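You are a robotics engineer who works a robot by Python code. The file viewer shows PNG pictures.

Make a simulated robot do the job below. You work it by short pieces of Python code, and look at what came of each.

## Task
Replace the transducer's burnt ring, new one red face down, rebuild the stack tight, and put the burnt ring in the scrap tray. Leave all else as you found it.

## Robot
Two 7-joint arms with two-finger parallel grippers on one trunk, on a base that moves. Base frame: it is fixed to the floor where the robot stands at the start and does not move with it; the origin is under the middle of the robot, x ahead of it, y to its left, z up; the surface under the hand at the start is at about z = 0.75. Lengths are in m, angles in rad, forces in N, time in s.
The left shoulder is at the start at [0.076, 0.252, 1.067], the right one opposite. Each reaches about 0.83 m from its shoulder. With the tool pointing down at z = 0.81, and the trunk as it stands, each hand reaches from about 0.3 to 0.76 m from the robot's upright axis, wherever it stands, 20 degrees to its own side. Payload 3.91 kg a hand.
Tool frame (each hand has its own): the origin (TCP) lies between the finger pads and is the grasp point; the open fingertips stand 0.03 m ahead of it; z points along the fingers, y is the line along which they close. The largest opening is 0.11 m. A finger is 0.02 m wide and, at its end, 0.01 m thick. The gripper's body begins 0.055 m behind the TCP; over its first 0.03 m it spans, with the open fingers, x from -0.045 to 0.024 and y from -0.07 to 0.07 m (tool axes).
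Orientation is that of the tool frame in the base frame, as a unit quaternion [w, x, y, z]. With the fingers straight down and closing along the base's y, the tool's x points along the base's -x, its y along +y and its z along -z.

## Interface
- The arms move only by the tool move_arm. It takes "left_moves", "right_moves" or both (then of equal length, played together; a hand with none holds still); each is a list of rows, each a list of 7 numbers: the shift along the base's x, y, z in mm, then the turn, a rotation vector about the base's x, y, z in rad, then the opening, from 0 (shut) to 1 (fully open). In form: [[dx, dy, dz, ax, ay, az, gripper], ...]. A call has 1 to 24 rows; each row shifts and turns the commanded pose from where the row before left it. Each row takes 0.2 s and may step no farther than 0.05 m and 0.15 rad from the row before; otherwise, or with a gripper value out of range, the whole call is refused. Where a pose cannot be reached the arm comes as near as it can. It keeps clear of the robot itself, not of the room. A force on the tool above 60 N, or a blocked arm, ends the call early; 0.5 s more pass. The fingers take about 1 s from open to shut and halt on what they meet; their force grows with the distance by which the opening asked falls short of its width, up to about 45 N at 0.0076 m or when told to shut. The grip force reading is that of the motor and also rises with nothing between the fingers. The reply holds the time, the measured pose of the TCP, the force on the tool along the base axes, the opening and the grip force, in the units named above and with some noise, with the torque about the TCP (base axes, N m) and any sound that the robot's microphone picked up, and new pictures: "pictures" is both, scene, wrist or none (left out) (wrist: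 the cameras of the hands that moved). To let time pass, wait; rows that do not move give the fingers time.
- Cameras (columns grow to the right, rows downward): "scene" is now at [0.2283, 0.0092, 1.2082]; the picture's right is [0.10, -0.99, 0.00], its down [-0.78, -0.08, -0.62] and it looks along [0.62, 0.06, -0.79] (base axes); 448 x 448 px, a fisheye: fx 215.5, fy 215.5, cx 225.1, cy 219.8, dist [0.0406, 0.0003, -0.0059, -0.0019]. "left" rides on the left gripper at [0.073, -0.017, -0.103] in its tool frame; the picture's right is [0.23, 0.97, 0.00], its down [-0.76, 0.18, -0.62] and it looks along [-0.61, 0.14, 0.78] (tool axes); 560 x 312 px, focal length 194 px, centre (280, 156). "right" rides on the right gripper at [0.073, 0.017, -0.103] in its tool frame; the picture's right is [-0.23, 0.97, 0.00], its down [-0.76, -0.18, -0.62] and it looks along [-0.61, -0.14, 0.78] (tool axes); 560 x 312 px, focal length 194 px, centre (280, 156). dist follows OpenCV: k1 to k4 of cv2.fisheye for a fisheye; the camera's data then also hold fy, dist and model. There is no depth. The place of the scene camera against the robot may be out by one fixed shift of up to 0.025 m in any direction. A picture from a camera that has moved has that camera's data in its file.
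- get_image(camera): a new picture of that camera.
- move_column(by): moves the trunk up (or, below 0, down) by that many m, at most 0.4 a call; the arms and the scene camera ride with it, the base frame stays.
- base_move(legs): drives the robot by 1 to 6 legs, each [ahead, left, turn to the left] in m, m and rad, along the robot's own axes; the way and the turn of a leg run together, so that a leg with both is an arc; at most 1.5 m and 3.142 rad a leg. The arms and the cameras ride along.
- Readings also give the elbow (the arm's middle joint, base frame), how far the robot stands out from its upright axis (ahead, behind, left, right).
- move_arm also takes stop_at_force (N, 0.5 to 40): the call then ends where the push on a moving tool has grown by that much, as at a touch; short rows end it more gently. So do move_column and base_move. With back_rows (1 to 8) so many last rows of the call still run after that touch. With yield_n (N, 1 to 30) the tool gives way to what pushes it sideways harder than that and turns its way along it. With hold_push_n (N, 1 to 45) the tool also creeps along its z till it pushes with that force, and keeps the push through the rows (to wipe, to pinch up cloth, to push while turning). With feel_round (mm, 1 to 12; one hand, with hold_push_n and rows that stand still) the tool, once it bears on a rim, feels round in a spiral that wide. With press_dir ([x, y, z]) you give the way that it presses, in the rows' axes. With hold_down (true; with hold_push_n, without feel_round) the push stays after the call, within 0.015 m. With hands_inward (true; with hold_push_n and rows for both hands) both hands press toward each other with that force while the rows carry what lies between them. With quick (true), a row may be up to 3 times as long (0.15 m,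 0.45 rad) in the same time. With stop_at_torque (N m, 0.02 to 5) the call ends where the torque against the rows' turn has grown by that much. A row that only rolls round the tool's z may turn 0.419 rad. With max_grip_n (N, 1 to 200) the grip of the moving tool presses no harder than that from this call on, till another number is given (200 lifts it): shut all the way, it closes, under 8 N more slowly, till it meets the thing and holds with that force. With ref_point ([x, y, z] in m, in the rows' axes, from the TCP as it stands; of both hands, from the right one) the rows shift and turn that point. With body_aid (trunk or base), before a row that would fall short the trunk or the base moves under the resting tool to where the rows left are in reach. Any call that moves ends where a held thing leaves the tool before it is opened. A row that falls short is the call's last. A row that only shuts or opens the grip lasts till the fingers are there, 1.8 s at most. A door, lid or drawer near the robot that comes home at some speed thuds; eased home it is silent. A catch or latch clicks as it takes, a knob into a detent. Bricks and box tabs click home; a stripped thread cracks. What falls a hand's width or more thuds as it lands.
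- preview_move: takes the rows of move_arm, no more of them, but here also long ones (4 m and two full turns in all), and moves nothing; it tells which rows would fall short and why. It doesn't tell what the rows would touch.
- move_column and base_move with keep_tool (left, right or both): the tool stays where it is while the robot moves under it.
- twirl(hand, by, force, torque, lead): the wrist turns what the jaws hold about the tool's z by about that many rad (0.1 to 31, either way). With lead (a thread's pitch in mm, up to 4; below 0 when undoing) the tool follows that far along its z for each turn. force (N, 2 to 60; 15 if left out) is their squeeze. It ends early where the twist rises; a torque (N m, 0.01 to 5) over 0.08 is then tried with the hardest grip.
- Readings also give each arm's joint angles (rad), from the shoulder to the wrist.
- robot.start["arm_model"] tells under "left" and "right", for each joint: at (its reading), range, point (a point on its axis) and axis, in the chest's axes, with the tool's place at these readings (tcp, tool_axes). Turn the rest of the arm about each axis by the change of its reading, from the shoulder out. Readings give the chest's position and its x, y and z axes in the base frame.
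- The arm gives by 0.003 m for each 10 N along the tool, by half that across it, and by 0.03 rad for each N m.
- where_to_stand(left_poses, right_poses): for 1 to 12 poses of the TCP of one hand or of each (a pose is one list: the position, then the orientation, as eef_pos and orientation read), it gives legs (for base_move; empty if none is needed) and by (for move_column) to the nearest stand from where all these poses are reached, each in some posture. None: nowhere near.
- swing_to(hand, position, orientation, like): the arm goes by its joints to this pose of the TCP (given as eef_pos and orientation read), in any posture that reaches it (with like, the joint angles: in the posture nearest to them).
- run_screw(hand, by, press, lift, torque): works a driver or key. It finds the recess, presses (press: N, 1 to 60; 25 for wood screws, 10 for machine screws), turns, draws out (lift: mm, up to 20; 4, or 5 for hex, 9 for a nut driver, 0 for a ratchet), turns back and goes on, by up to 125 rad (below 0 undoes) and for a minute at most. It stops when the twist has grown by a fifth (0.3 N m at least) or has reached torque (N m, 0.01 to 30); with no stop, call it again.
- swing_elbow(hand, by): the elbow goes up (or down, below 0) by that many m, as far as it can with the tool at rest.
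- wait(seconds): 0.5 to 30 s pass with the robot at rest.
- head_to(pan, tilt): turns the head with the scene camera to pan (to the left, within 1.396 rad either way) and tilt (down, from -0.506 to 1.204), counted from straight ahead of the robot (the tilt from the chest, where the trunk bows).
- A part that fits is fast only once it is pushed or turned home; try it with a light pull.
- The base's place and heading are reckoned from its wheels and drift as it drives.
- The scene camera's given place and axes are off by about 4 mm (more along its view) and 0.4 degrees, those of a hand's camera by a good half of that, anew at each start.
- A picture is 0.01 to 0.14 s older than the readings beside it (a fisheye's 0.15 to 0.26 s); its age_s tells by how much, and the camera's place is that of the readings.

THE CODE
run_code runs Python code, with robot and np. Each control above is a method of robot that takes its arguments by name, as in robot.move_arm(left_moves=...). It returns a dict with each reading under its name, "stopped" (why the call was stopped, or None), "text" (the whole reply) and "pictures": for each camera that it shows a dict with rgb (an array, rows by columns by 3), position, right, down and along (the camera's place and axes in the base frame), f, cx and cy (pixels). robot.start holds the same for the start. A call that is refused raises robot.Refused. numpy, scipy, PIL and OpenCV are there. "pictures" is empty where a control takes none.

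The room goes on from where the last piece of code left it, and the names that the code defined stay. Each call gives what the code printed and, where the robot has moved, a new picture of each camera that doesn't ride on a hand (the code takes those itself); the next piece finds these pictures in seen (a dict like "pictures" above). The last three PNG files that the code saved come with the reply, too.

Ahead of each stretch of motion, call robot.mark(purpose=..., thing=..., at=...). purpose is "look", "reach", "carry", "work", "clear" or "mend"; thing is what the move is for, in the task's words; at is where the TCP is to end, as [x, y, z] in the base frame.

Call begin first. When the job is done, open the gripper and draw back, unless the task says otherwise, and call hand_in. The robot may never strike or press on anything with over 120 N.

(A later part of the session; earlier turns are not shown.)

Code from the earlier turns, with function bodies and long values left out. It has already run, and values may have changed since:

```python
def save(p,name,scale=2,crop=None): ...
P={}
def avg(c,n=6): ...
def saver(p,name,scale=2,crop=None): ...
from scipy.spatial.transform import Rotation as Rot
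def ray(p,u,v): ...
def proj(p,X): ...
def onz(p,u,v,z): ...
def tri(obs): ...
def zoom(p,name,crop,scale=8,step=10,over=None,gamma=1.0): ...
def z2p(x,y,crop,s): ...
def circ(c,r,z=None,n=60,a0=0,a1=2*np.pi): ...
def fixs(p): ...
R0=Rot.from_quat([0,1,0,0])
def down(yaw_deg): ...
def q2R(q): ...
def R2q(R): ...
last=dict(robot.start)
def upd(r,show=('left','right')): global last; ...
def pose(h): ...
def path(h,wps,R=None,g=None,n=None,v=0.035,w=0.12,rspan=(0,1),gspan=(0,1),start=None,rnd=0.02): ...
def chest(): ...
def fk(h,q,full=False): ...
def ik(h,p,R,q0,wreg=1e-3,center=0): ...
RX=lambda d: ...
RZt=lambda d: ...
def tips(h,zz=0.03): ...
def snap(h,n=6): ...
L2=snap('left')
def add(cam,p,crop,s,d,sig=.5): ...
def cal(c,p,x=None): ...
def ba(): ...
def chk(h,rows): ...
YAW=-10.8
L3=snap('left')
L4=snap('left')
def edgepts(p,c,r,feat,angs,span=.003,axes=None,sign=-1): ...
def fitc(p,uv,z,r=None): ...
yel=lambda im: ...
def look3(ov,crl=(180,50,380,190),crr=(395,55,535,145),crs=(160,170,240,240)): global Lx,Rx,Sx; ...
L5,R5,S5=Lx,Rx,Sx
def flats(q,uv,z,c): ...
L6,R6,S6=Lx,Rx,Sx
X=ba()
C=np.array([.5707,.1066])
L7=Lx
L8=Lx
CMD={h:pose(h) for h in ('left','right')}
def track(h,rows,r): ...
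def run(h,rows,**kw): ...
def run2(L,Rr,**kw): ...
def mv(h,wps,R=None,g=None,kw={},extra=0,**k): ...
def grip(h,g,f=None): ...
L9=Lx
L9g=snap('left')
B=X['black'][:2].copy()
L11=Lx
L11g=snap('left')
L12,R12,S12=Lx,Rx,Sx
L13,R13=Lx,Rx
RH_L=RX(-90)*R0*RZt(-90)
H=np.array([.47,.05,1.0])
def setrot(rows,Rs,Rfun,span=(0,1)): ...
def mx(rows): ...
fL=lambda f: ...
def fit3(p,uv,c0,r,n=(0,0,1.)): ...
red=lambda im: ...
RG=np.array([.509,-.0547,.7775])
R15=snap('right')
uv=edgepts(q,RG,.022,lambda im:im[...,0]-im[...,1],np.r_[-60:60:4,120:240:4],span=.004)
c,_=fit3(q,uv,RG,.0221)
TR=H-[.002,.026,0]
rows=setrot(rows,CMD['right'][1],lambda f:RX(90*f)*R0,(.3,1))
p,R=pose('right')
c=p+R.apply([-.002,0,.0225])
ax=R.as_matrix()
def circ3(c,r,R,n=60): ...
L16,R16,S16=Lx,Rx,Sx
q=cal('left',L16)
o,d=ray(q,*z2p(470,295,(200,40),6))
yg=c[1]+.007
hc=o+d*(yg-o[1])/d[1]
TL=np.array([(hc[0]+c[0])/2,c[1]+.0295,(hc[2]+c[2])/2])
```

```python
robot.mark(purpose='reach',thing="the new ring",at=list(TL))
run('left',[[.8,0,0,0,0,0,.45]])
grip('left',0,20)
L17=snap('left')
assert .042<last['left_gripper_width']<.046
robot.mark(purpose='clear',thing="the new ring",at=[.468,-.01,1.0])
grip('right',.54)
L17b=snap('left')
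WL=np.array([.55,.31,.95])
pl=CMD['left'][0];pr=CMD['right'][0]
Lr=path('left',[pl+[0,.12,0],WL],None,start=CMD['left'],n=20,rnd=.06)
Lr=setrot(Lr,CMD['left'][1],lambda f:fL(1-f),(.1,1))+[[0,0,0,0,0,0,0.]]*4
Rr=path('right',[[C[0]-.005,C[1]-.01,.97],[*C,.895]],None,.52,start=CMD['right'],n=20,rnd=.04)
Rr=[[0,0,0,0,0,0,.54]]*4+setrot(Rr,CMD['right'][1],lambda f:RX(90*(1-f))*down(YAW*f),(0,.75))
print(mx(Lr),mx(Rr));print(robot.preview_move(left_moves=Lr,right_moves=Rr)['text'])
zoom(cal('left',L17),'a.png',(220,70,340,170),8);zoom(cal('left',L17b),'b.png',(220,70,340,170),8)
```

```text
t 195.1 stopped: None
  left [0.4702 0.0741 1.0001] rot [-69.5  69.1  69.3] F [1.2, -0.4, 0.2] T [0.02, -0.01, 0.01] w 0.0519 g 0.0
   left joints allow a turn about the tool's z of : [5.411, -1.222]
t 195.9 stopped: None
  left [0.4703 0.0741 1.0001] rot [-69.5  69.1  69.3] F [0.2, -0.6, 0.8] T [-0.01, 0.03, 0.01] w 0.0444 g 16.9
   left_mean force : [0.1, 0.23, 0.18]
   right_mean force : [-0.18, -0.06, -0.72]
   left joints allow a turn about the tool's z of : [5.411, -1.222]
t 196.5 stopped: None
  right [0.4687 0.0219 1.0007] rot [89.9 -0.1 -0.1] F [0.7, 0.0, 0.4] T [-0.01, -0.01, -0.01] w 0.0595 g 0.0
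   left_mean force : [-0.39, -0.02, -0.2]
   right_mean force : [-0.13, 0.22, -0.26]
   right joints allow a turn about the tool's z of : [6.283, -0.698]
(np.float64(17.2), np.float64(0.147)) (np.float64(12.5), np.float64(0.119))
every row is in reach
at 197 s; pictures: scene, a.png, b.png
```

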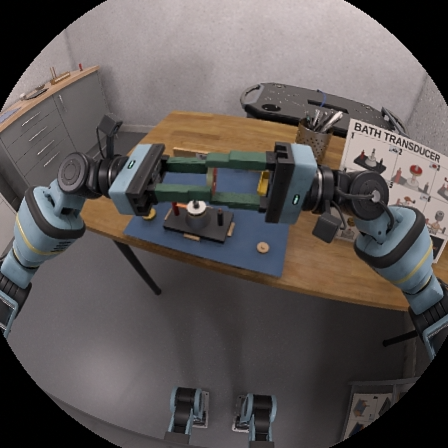

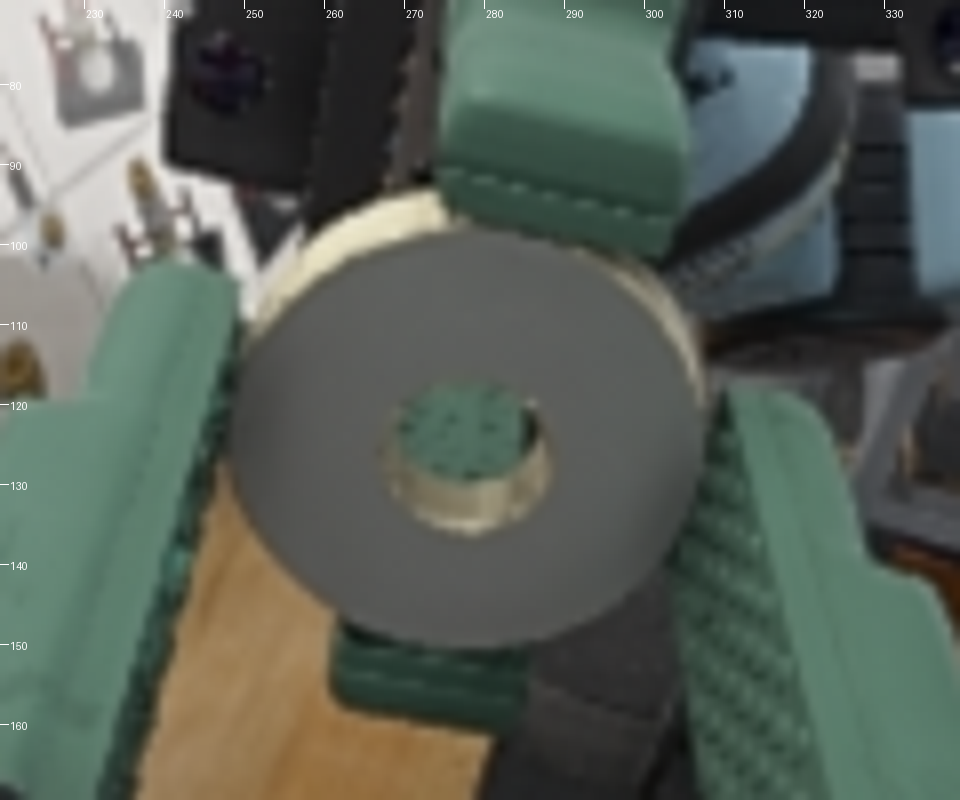

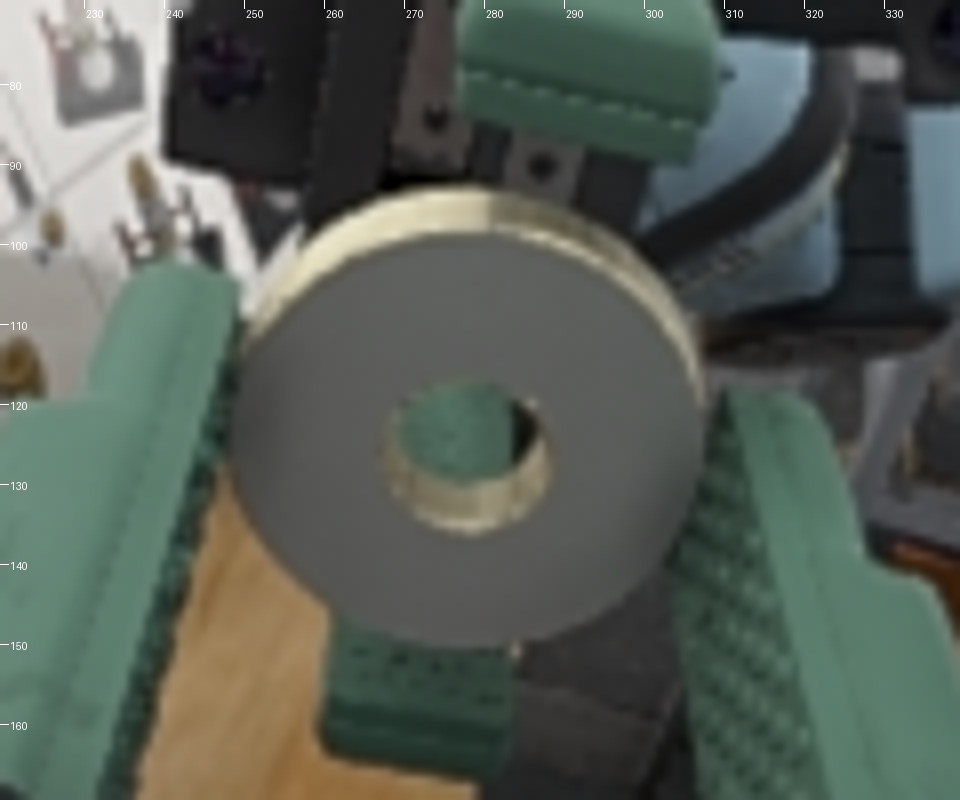

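```python
robot.mark(purpose='reach',thing="the burnt ring",at=[*C,0.846])
r=run2(Lr,Rr)
look3([circ(C,.0225,.8222),circ(C,.0225,.8145),circ(C,.004,.86),tips('right')],crl=(60,40,340,190),crr=(190,50,370,180),crs=(160,160,250,240))
```

```text
t 201.7 stopped: None
  left [0.5499 0.31   0.9511] rot [  0.1  -0.1 -10.4] F [-0.4, 0.2, -0.1] T [0.03, -0.02, 0.01] w 0.0444 g 16.5
  right [0.5707 0.1072 0.8944] rot [ -0.2   0.1 -11. ] F [-0.8, -0.8, 0.6] T [0.01, -0.01, 0.01] w 0.0564 g 0.0
   left joints allow a turn about the tool's z of : [3.491, -2.443]
   right joints allow a turn about the tool's z of : [4.887, -1.047]
at 202 s; pictures: scene, a.png, b.png, c.png
```

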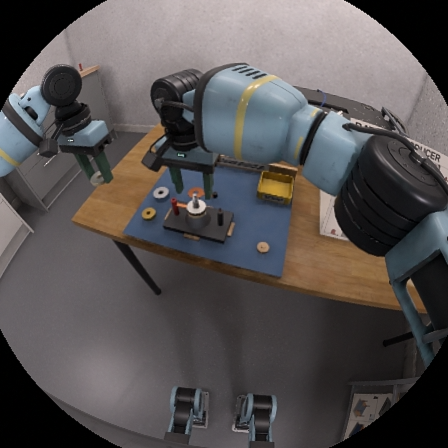

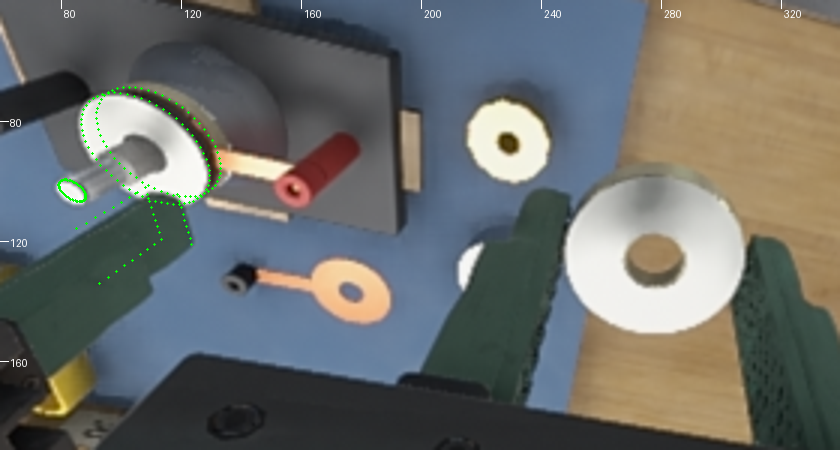

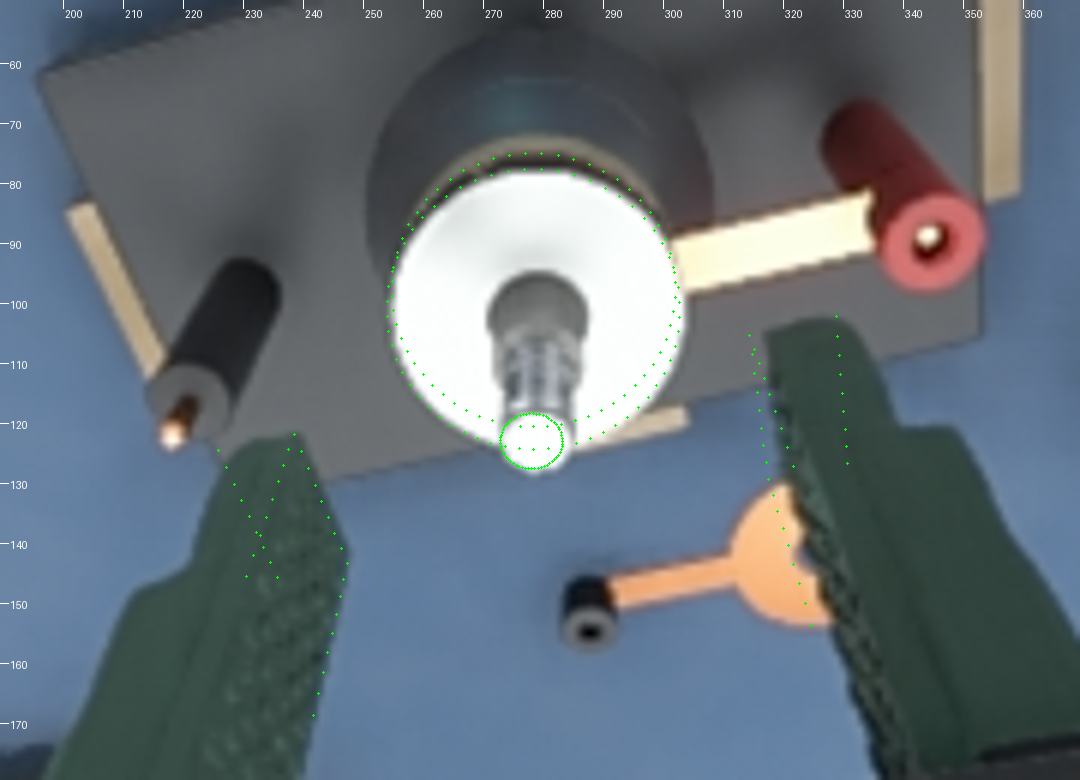

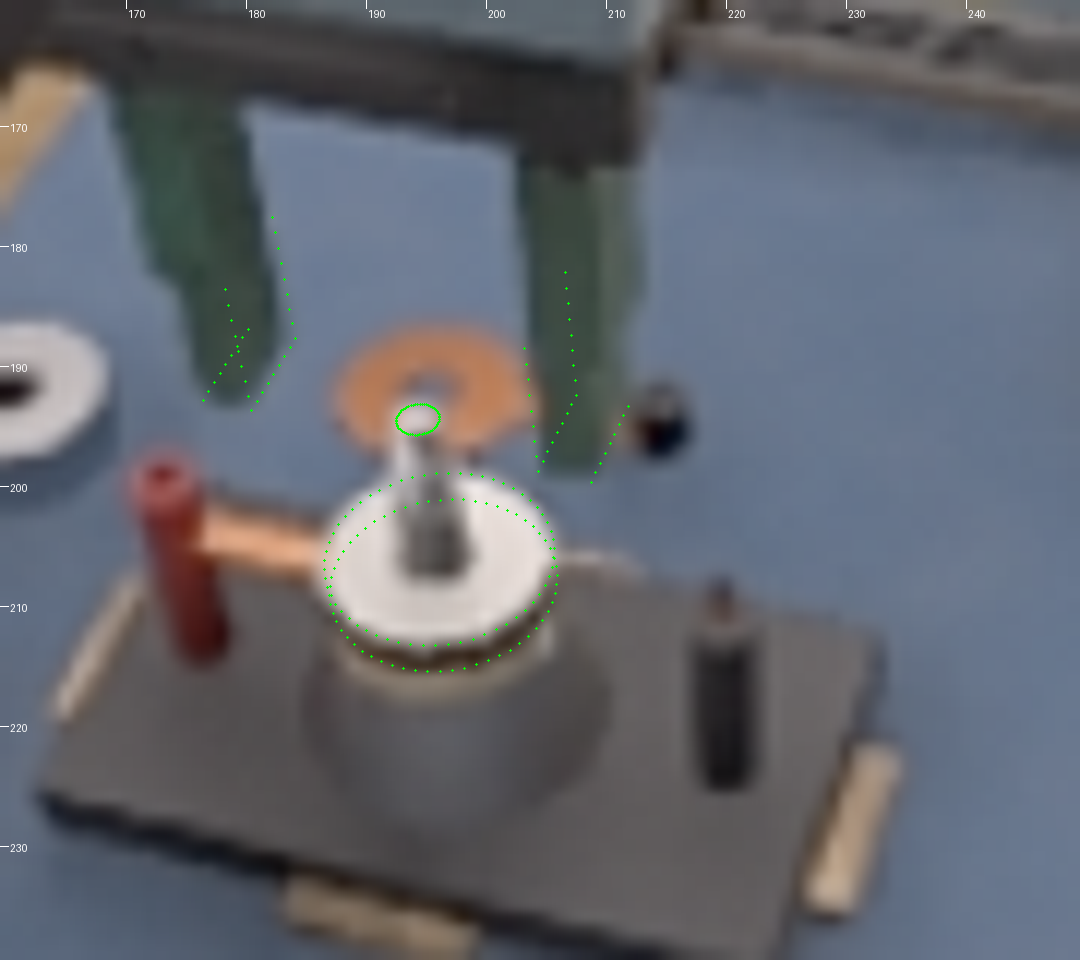

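```python
L18,R18,S18=Lx,Rx,Sx
robot.mark(purpose='reach',thing="the burnt ring",at=[*C,0.8467])
r=mv('right',[[C[0],C[1]+.0003,.8467]],down(YAW),.5,n=7)
look3([circ(C,.0225,.8222),circ(C,.0225,.8145),tips('right')],crl=(60,40,180,130),crr=(220,70,340,170),crs=(170,180,230,230))
q=cal('right',Rx);lum=lambda im:im.mean(2)
uv=edgepts(q,[*C,.8222],.0225,lum,np.r_[-65:-35:3,15:50:3,115:225:3],span=.003);c,_=fit3(q,uv,np.r_[C,.8222],.0223);print(c,_)
p,R=pose('right');print('in tool',R.inv().apply(c-p))
```

```text
t 203.5 stopped: None
  right [0.5711 0.1072 0.8471] rot [ -0.2   0.1 -11. ] F [-0.5, -0.2, 0.8] T [0.01, 0.03, 0.0] w 0.0564 g 0.2
   right joints allow a turn about the tool's z of : [4.887, -1.047]
[0.57009 0.10765 0.82436] 0.05
in tool [0.00104085 0.00034355 0.02274047]
at 204 s; pictures: scene, a.png, b.png, c.png
```

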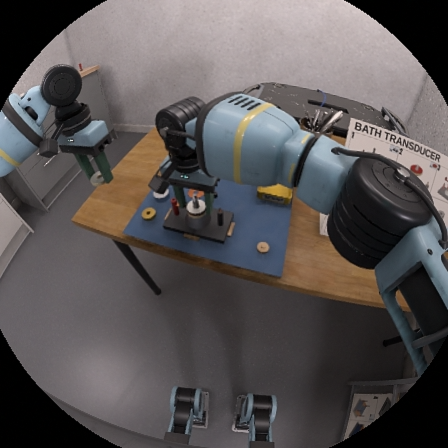

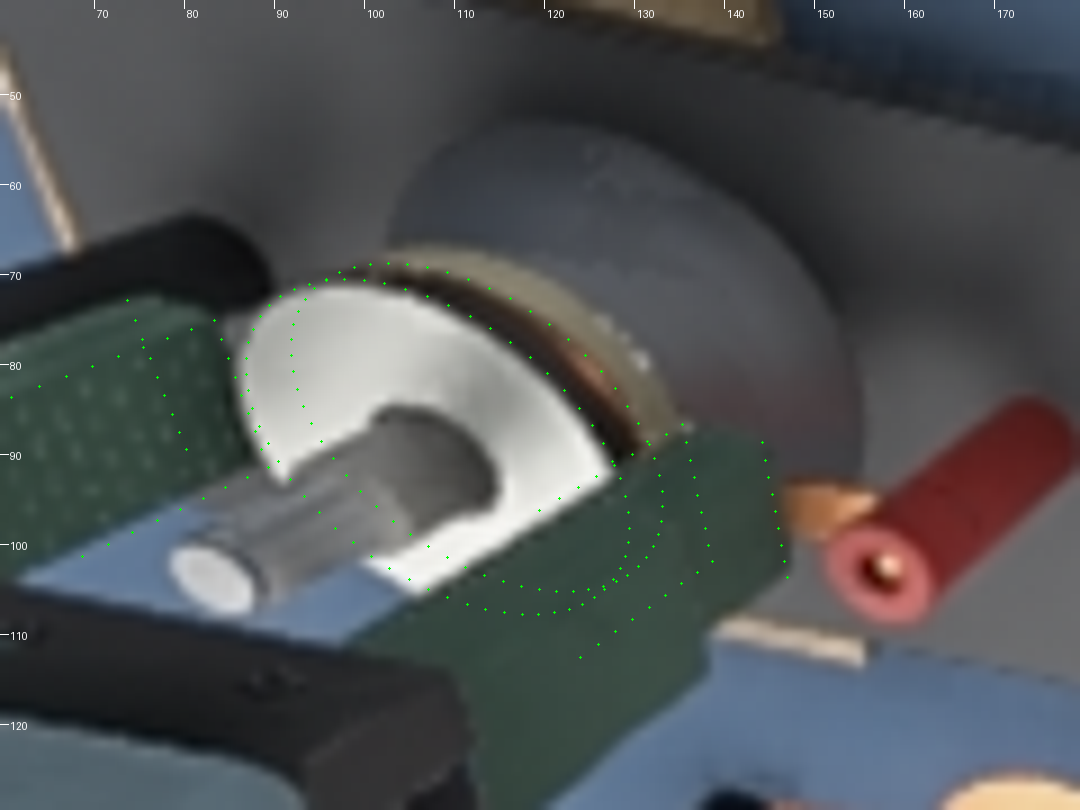

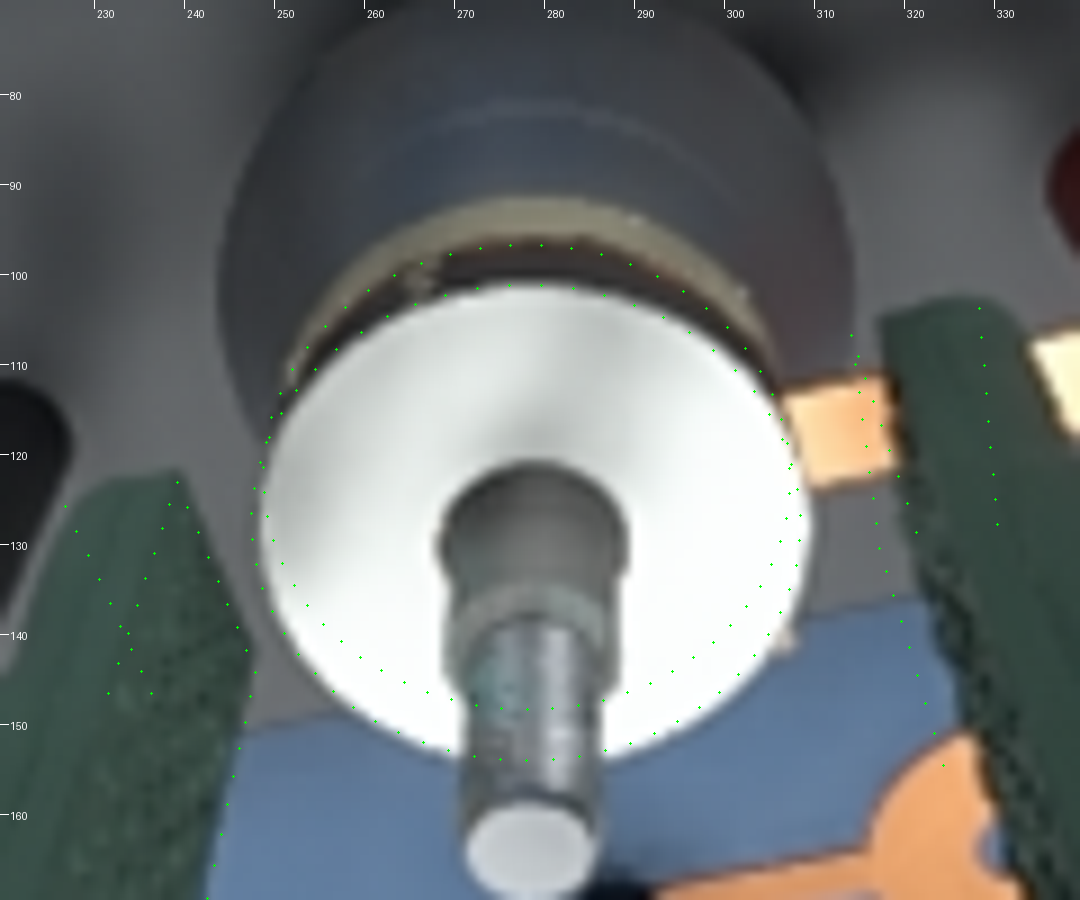

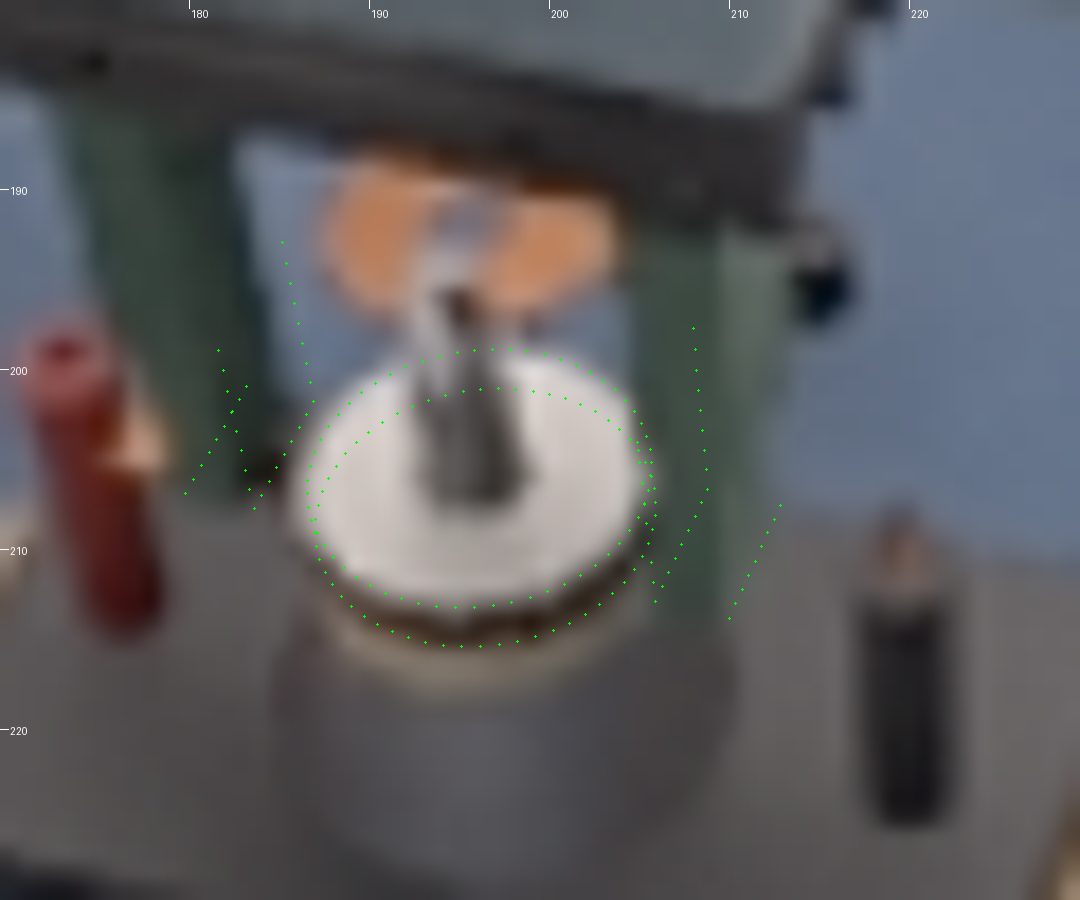

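```python
run('right',[[0,-.6,0,0,0,0,0.]],max_grip_n=16)
grip('right',0,16)
robot.mark(purpose='carry',thing="the burnt ring",at=[*C,0.91])
r=run('right',[[0,0,d,0,0,0,0.] for d in (2,3,4,5,5,5,5,5,5,5,5,5,5)],stop_at_force=6)
look3([circ(C,.0225,.8145),circ(X['red'],.007)],crl=(20,40,180,150),crr=(200,50,360,170),crs=(160,160,240,230))
```

```text
t 204.9 stopped: None
  right [0.5719 0.1079 0.8473] rot [ -0.1   0.1 -11. ] F [-0.3, -0.3, 1.3] T [0.03, -0.05, -0.02] w 0.0433 g 13.6
   right joints allow a turn about the tool's z of : [4.887, -1.047]
t 205.2 stopped: None
  right [0.5719 0.1079 0.8473] rot [ -0.1   0.1 -11. ] F [-0.7, 0.7, 0.4] T [-0.05, -0.05, 0.0] w 0.0433 g 13.4
   left_mean force : [0.84, 0.45, 0.12]
   right_mean force : [-0.39, -0.07, 0.14]
   right joints allow a turn about the tool's z of : [4.887, -1.047]
t 208.3 stopped: None
  right [0.5704 0.1077 0.9062] rot [ -0.1   0.1 -11. ] F [0.1, -0.2, -0.4] T [0.0, -0.02, -0.01] w 0.0433 g 13.6
   right joints allow a turn about the tool's z of : [4.887, -1.047]
at 208 s; pictures: scene, a.png, b.png, c.png
```

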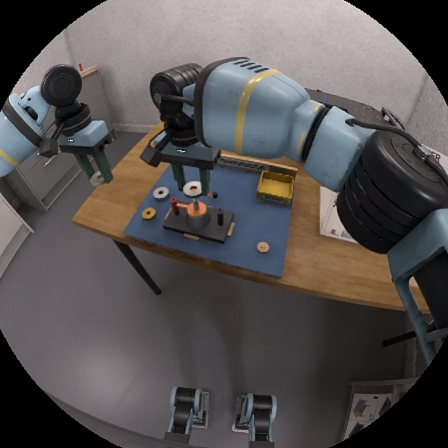

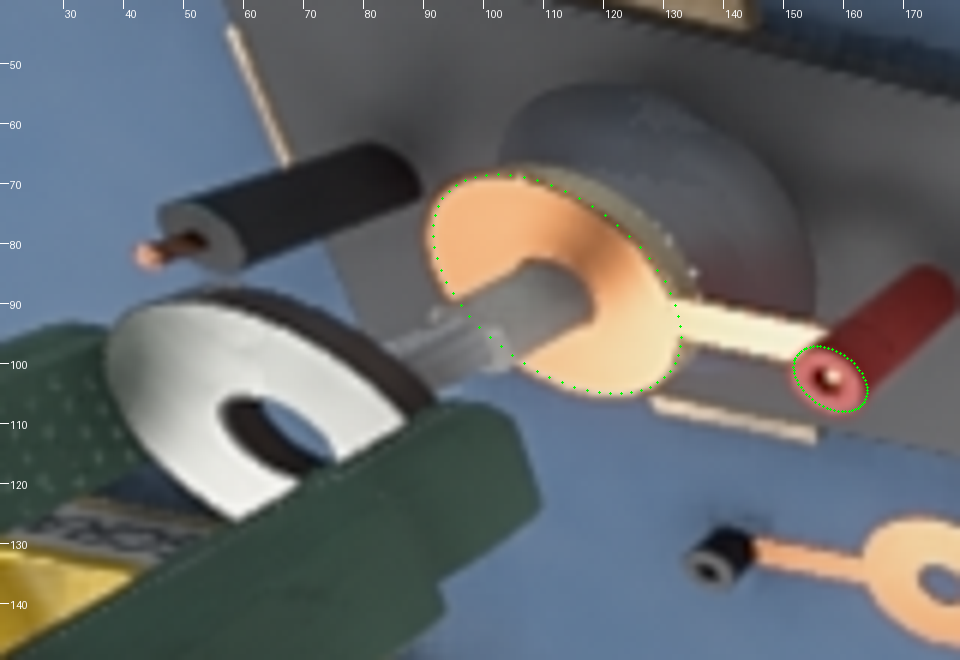

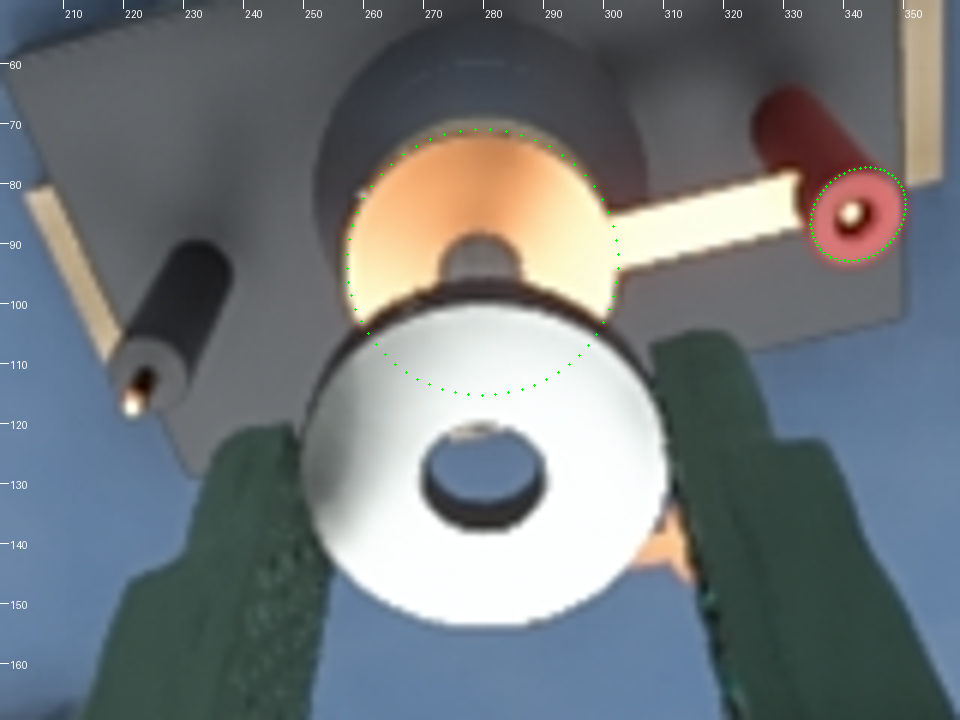

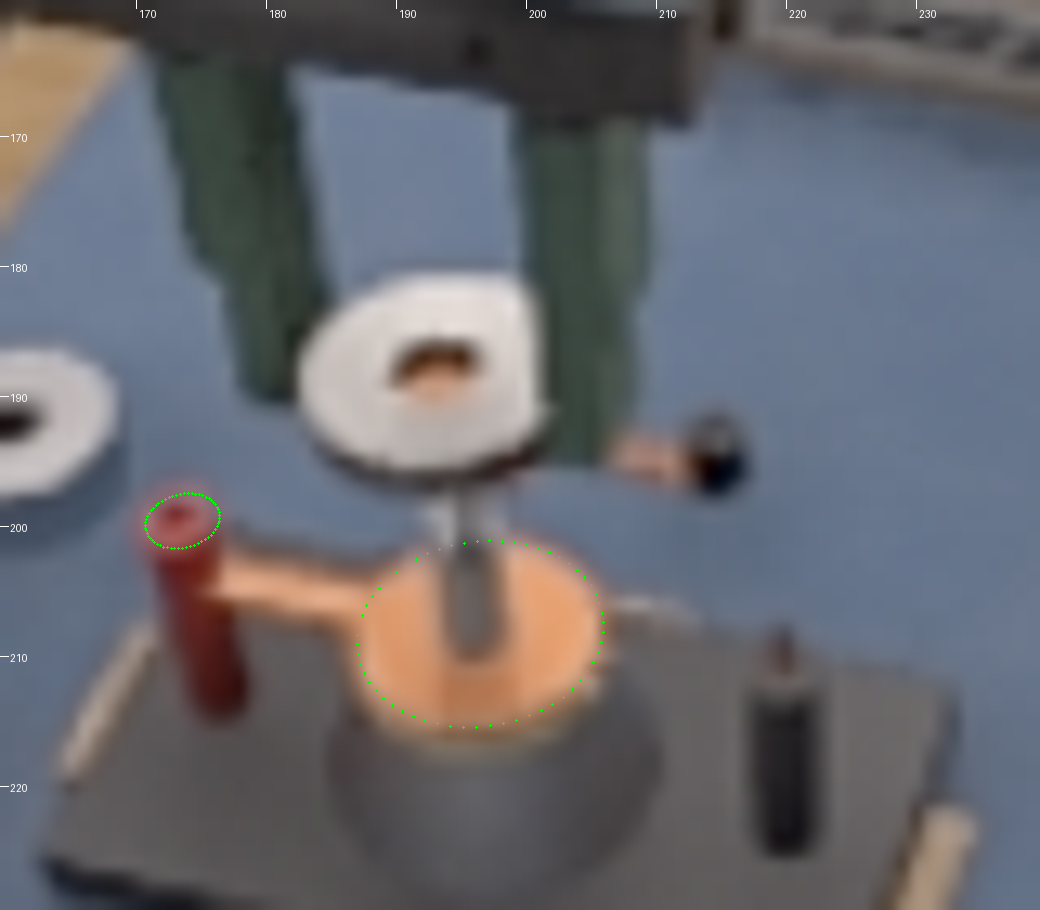

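```python
L19,R19,S19=Lx,Rx,Sx
def camat(c,pic,p,R):
    q=cal(c,pic);p0,Ra=pic['tcp'];T=R*Ra.inv();o=dict(q)
    o['position']=np.array(p)+T.apply(q['position']-p0)
    for k in('right','down','along'): o[k]=T.apply(q[k])
    return o
WR=np.array([.56,-.125,.94])
print(proj(camat('right',R19,WR,down(8)),[[*C,.82],[*C,.87],[*B,.83],[*B,.87]]).round())
# new ring in the left tool
q=cal('left',L19);p,R=L19['tcp'];c0=p+R.apply([0,0,.0235])
uv=edgepts(q,c0,.0222,lambda im:im[...,2],np.r_[0:360:4],span=.003);c,e=fit3(q,uv,c0,.0223);RT=R.inv().apply(c-p);print(RT,e)
tl=np.array([*C,.900])-down(YAW).apply([RT[0],RT[1],0])
Rr=path('right',[WR],down(8),start=CMD['right'],n=12)+[[0,0,0,0,0,0,0.]]*4
Lr=[[0,0,0,0,0,0,0.]]*2+path('left',[tl+[0,.01,.03],tl],down(YAW),start=CMD['left'],n=14)
robot.mark(purpose='carry',thing="the new ring",at=[*C,0.846])
r=run2(Lr,Rr)
p,R=pose('left');c=p+R.apply(RT)
look3([circ(C,.0225,.8145),circ(X['red'],.007),circ(c,.0223),circ(C,.0045,.86)],crl=(190,50,360,170),crr=(380,50,560,190),crs=(160,160,240,230))
```

```text
[[495.  74.]
 [545.  91.]
 [451.  72.]
 [483.  85.]]
[4.37031165e-05 6.53937407e-04 2.45913594e-02] 0.1
t 211.9 stopped: None
  left [0.5716 0.1059 0.9012] rot [  0.2   0.  -10.9] F [-1.0, -0.4, 1.1] T [0.01, 0.03, -0.01] w 0.0444 g 16.4
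  right [ 0.5618 -0.1256  0.9396] rot [ 0.3 -0.1  8.1] F [-0.2, -0.2, -0.3] T [0.01, 0.02, 0.02] w 0.0433 g 13.7
   left joints allow a turn about the tool's z of : [3.84, -2.094]
   right joints allow a turn about the tool's z of : [5.236, -0.698]
at 212 s; pictures: scene, a.png, b.png, c.png
```

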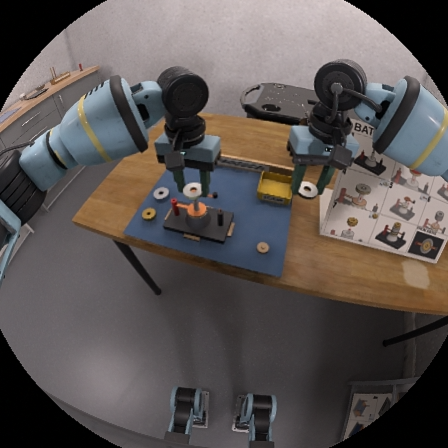

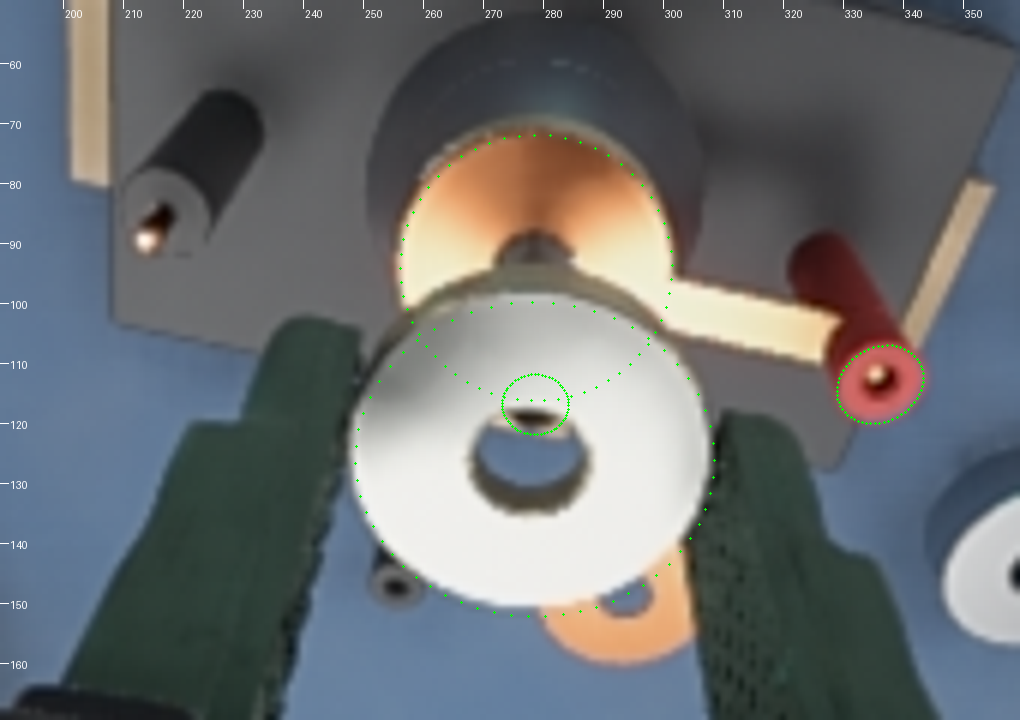

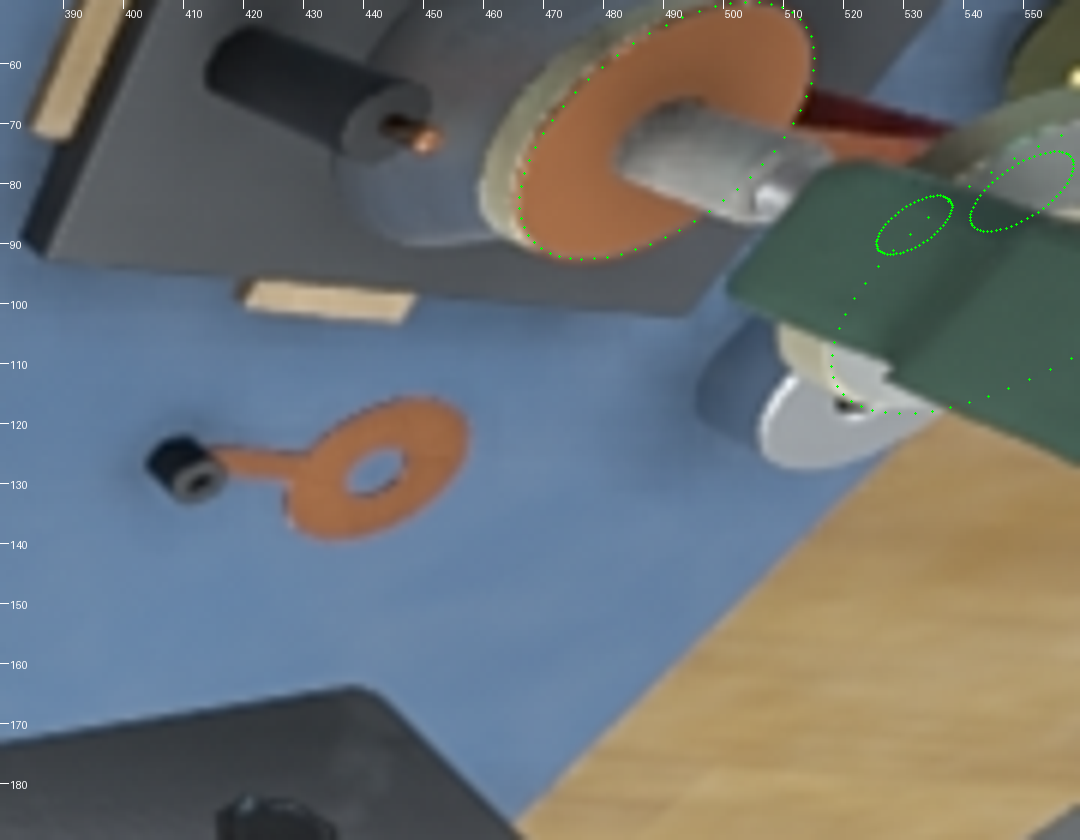

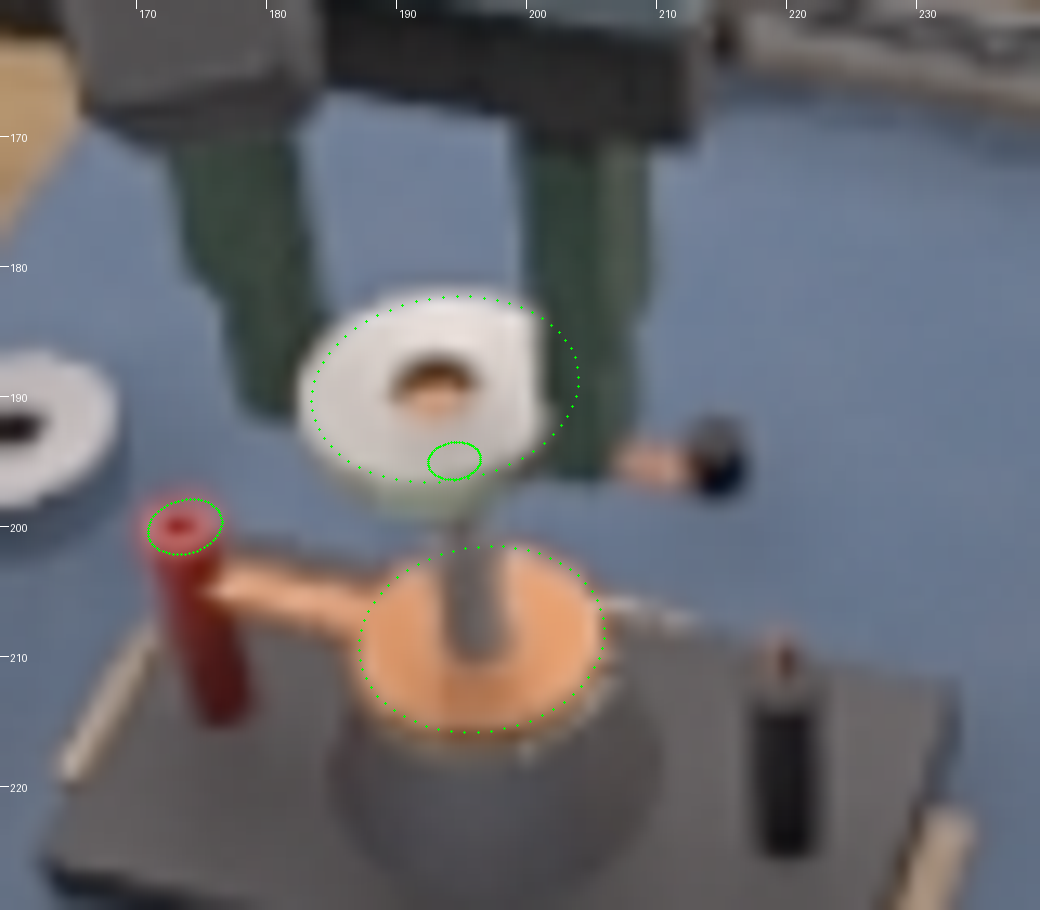

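```python
rr=robot.get_image(camera='left');print([k for k in rr]);
def camtool(c,pic):
    q=cal(c,pic);p,R=pic['tcp'];o=dict(q);o['position']=R.inv().apply(q['position']-p)
    for k in('right','down','along'): o[k]=R.inv().apply(q[k])
    return o
for nm,pic in (('L0',P['left']),('L2',L2),('L3',L3),('L4',L4),('L5',L5),('L6',L6),('L7',L7),('L8',L8),('L9g',L9g),('L11',L11),('L11g',L11g),('L12',L12),('L13',L13),('L17',L17b),('L19',L19),('Lx',Lx)):
    o=camtool('left',pic);print(nm,(o['position']*1000).round(1),o['along'].round(4))
print(rr.get('left_eef_pos'),rr['pictures']['left']['position'],Lx['position'])
```

```text
['stopped', 'text', 'taken', 'pictures']
L0 [  71.9  -15.9 -102.8] [-0.6062  0.1428  0.7824]
L2 [  71.4  -15.2 -102.7] [-0.6053  0.1426  0.7831]
L3 [  71.9  -15.9 -102.7] [-0.6056  0.1439  0.7826]
L4 [  72.6  -14.3 -102.8] [-0.6048  0.142   0.7836]
L5 [  72.8  -15.2 -103.5] [-0.6057  0.1417  0.783 ]
L6 [  71.8  -16.6 -101.1] [-0.6058  0.1426  0.7826]
L7 [  70.8  -16.1 -101.5] [-0.6042  0.1433  0.7838]
L8 [  71.1  -15.2 -104.4] [-0.6032  0.1442  0.7845]
L9g [  70.6  -15.2 -102.6] [-0.6053  0.1454  0.7827]
L11 [  73.   -14.9 -102.1] [-0.6051  0.1439  0.783 ]
L11g [  72.8  -13.7 -103.2] [-0.6057  0.1428  0.7828]
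L12 [  71.8  -13.1 -102.6] [-0.606   0.1429  0.7827]
L13 [  71.9  -14.3 -101.8] [-0.6032  0.1407  0.785 ]
L17 [  72.4  -15.2 -103. ] [-0.6065  0.1398  0.7827]
L19 [  72.   -14.5 -102. ] [-0.6067  0.14    0.7824]
Lx [  72.6  -15.4 -101.6] [-0.6051  0.1404  0.7837]
None [0.4961 0.1027 1.0036] [0.4961 0.1027 1.0036]
at 212 s; pictures: none, as the robot has not moved
```

```python
CT={c:camtool(c,P[c]) for c in ('left','right')}
def tcp_from(c,pic):
    q=cal(c,pic);M=np.array([q['right'],q['down'],q['along']]).T;Mt=np.array([CT[c]['right'],CT[c]['down'],CT[c]['along']]).T
    R=Rot.from_matrix(M@Mt.T);return q['position']-R.apply(CT[c]['position']),R
def snap(h,n=6):
    p=avg(h,n); p['read']=pose(h); p['w']=last[h+'_gripper_width']; p['tcp']=tcp_from(h,p); return p
L20,R20=Lx,Rx
q=cal('left',L20);p,R=tcp_from('left',L20);print(p)
c0=p+R.apply([.001,0,.024])
uv=edgepts(q,c0,.0222,lambda im:im[...,2],np.r_[0:360:4],span=.003);c,e=fit3(q,uv,c0,.0223);RT=R.inv().apply(c-p);print('ring',c,e,RT)
ora=lambda im:im[...,0]
uv=edgepts(q,[*C,.8145],.0225,ora,np.r_[100:275:3],span=.003);print('electrode',fitc(q,uv,.8145),fit3(q,uv,np.r_[C,.8145],.0225))
# stud top in earlier pictures
for nm,cc,pic,crop,s,xy in (('L9','left',L9,(180,50),5,(483,470)),('L11','left',L11,(230,50),6,(776,692)),('R18','right',R18,(190,50),6,(537,444)),('R13','right',R13,(380,55),8,(772,429)),('L18','left',L18,(60,40),9,(213,581))):
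    print(nm,onz(cal(cc,pic),*z2p(*xy,crop,s),.860))
```

```text
[0.57082244 0.10622748 0.89978066]
ring [0.57076 0.10597 0.87596] 0.12 [-3.58850719e-05 -3.02713381e-04  2.38201818e-02]
electrode (array([0.57045, 0.10657, 0.02282]), 0.25) (array([0.56937, 0.10653, 0.81766]), 0.23)
L9 [0.57063837 0.10690549 0.86      ]
L11 [0.57017428 0.10736644 0.86      ]
R18 [0.57127436 0.10710941 0.86      ]
R13 [0.57070383 0.10694879 0.86      ]
L18 [0.57180568 0.10546741 0.86      ]
at 212 s; pictures: none, as the robot has not moved
```

```python
C=np.array([.5706,.1068])
robot.mark(purpose='carry',thing="the new ring",at=[*C,0.846])
r=run('left',[[-.2,.7,-3,0,0,0,0.]]+[[0,0,-d,0,0,0,0.] for d in (4,4,4.5,4.5,4,2.5)],stop_at_force=4)
def ringcheck():
    q=cal('left',Lx);p,R=Lx['tcp'];c0=p+R.apply(RT)
    uv=edgepts(q,c0,.0222,lambda im:im[...,2],np.r_[0:360:4],span=.003);c,e=fit3(q,uv,c0,.0223);print('tcp',p,'ring',c,e,R.inv().apply(c-p));return c
look3([circ(C,.0225,.8145),circ(X['red'],.007),circ(C,.0042,.86)],crl=(220,70,350,170),crr=(400,40,560,140),crs=(170,175,230,225))
c=ringcheck()
```

```text
t 213.6 stopped: None
  left [0.5709 0.1069 0.8734] rot [  0.1   0.1 -10.9] F [0.0, -0.1, -0.6] T [0.01, -0.02, 0.0] w 0.0444 g 16.9
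   left joints allow a turn about the tool's z of : [3.84, -2.094]
tcp [0.57146701 0.1068461  0.87141693] ring [0.57148 0.10658 0.84749] 0.11 [-9.81331562e-05 -2.92120102e-04  2.39264277e-02]
at 214 s; pictures: scene, a.png, b.png, c.png
```

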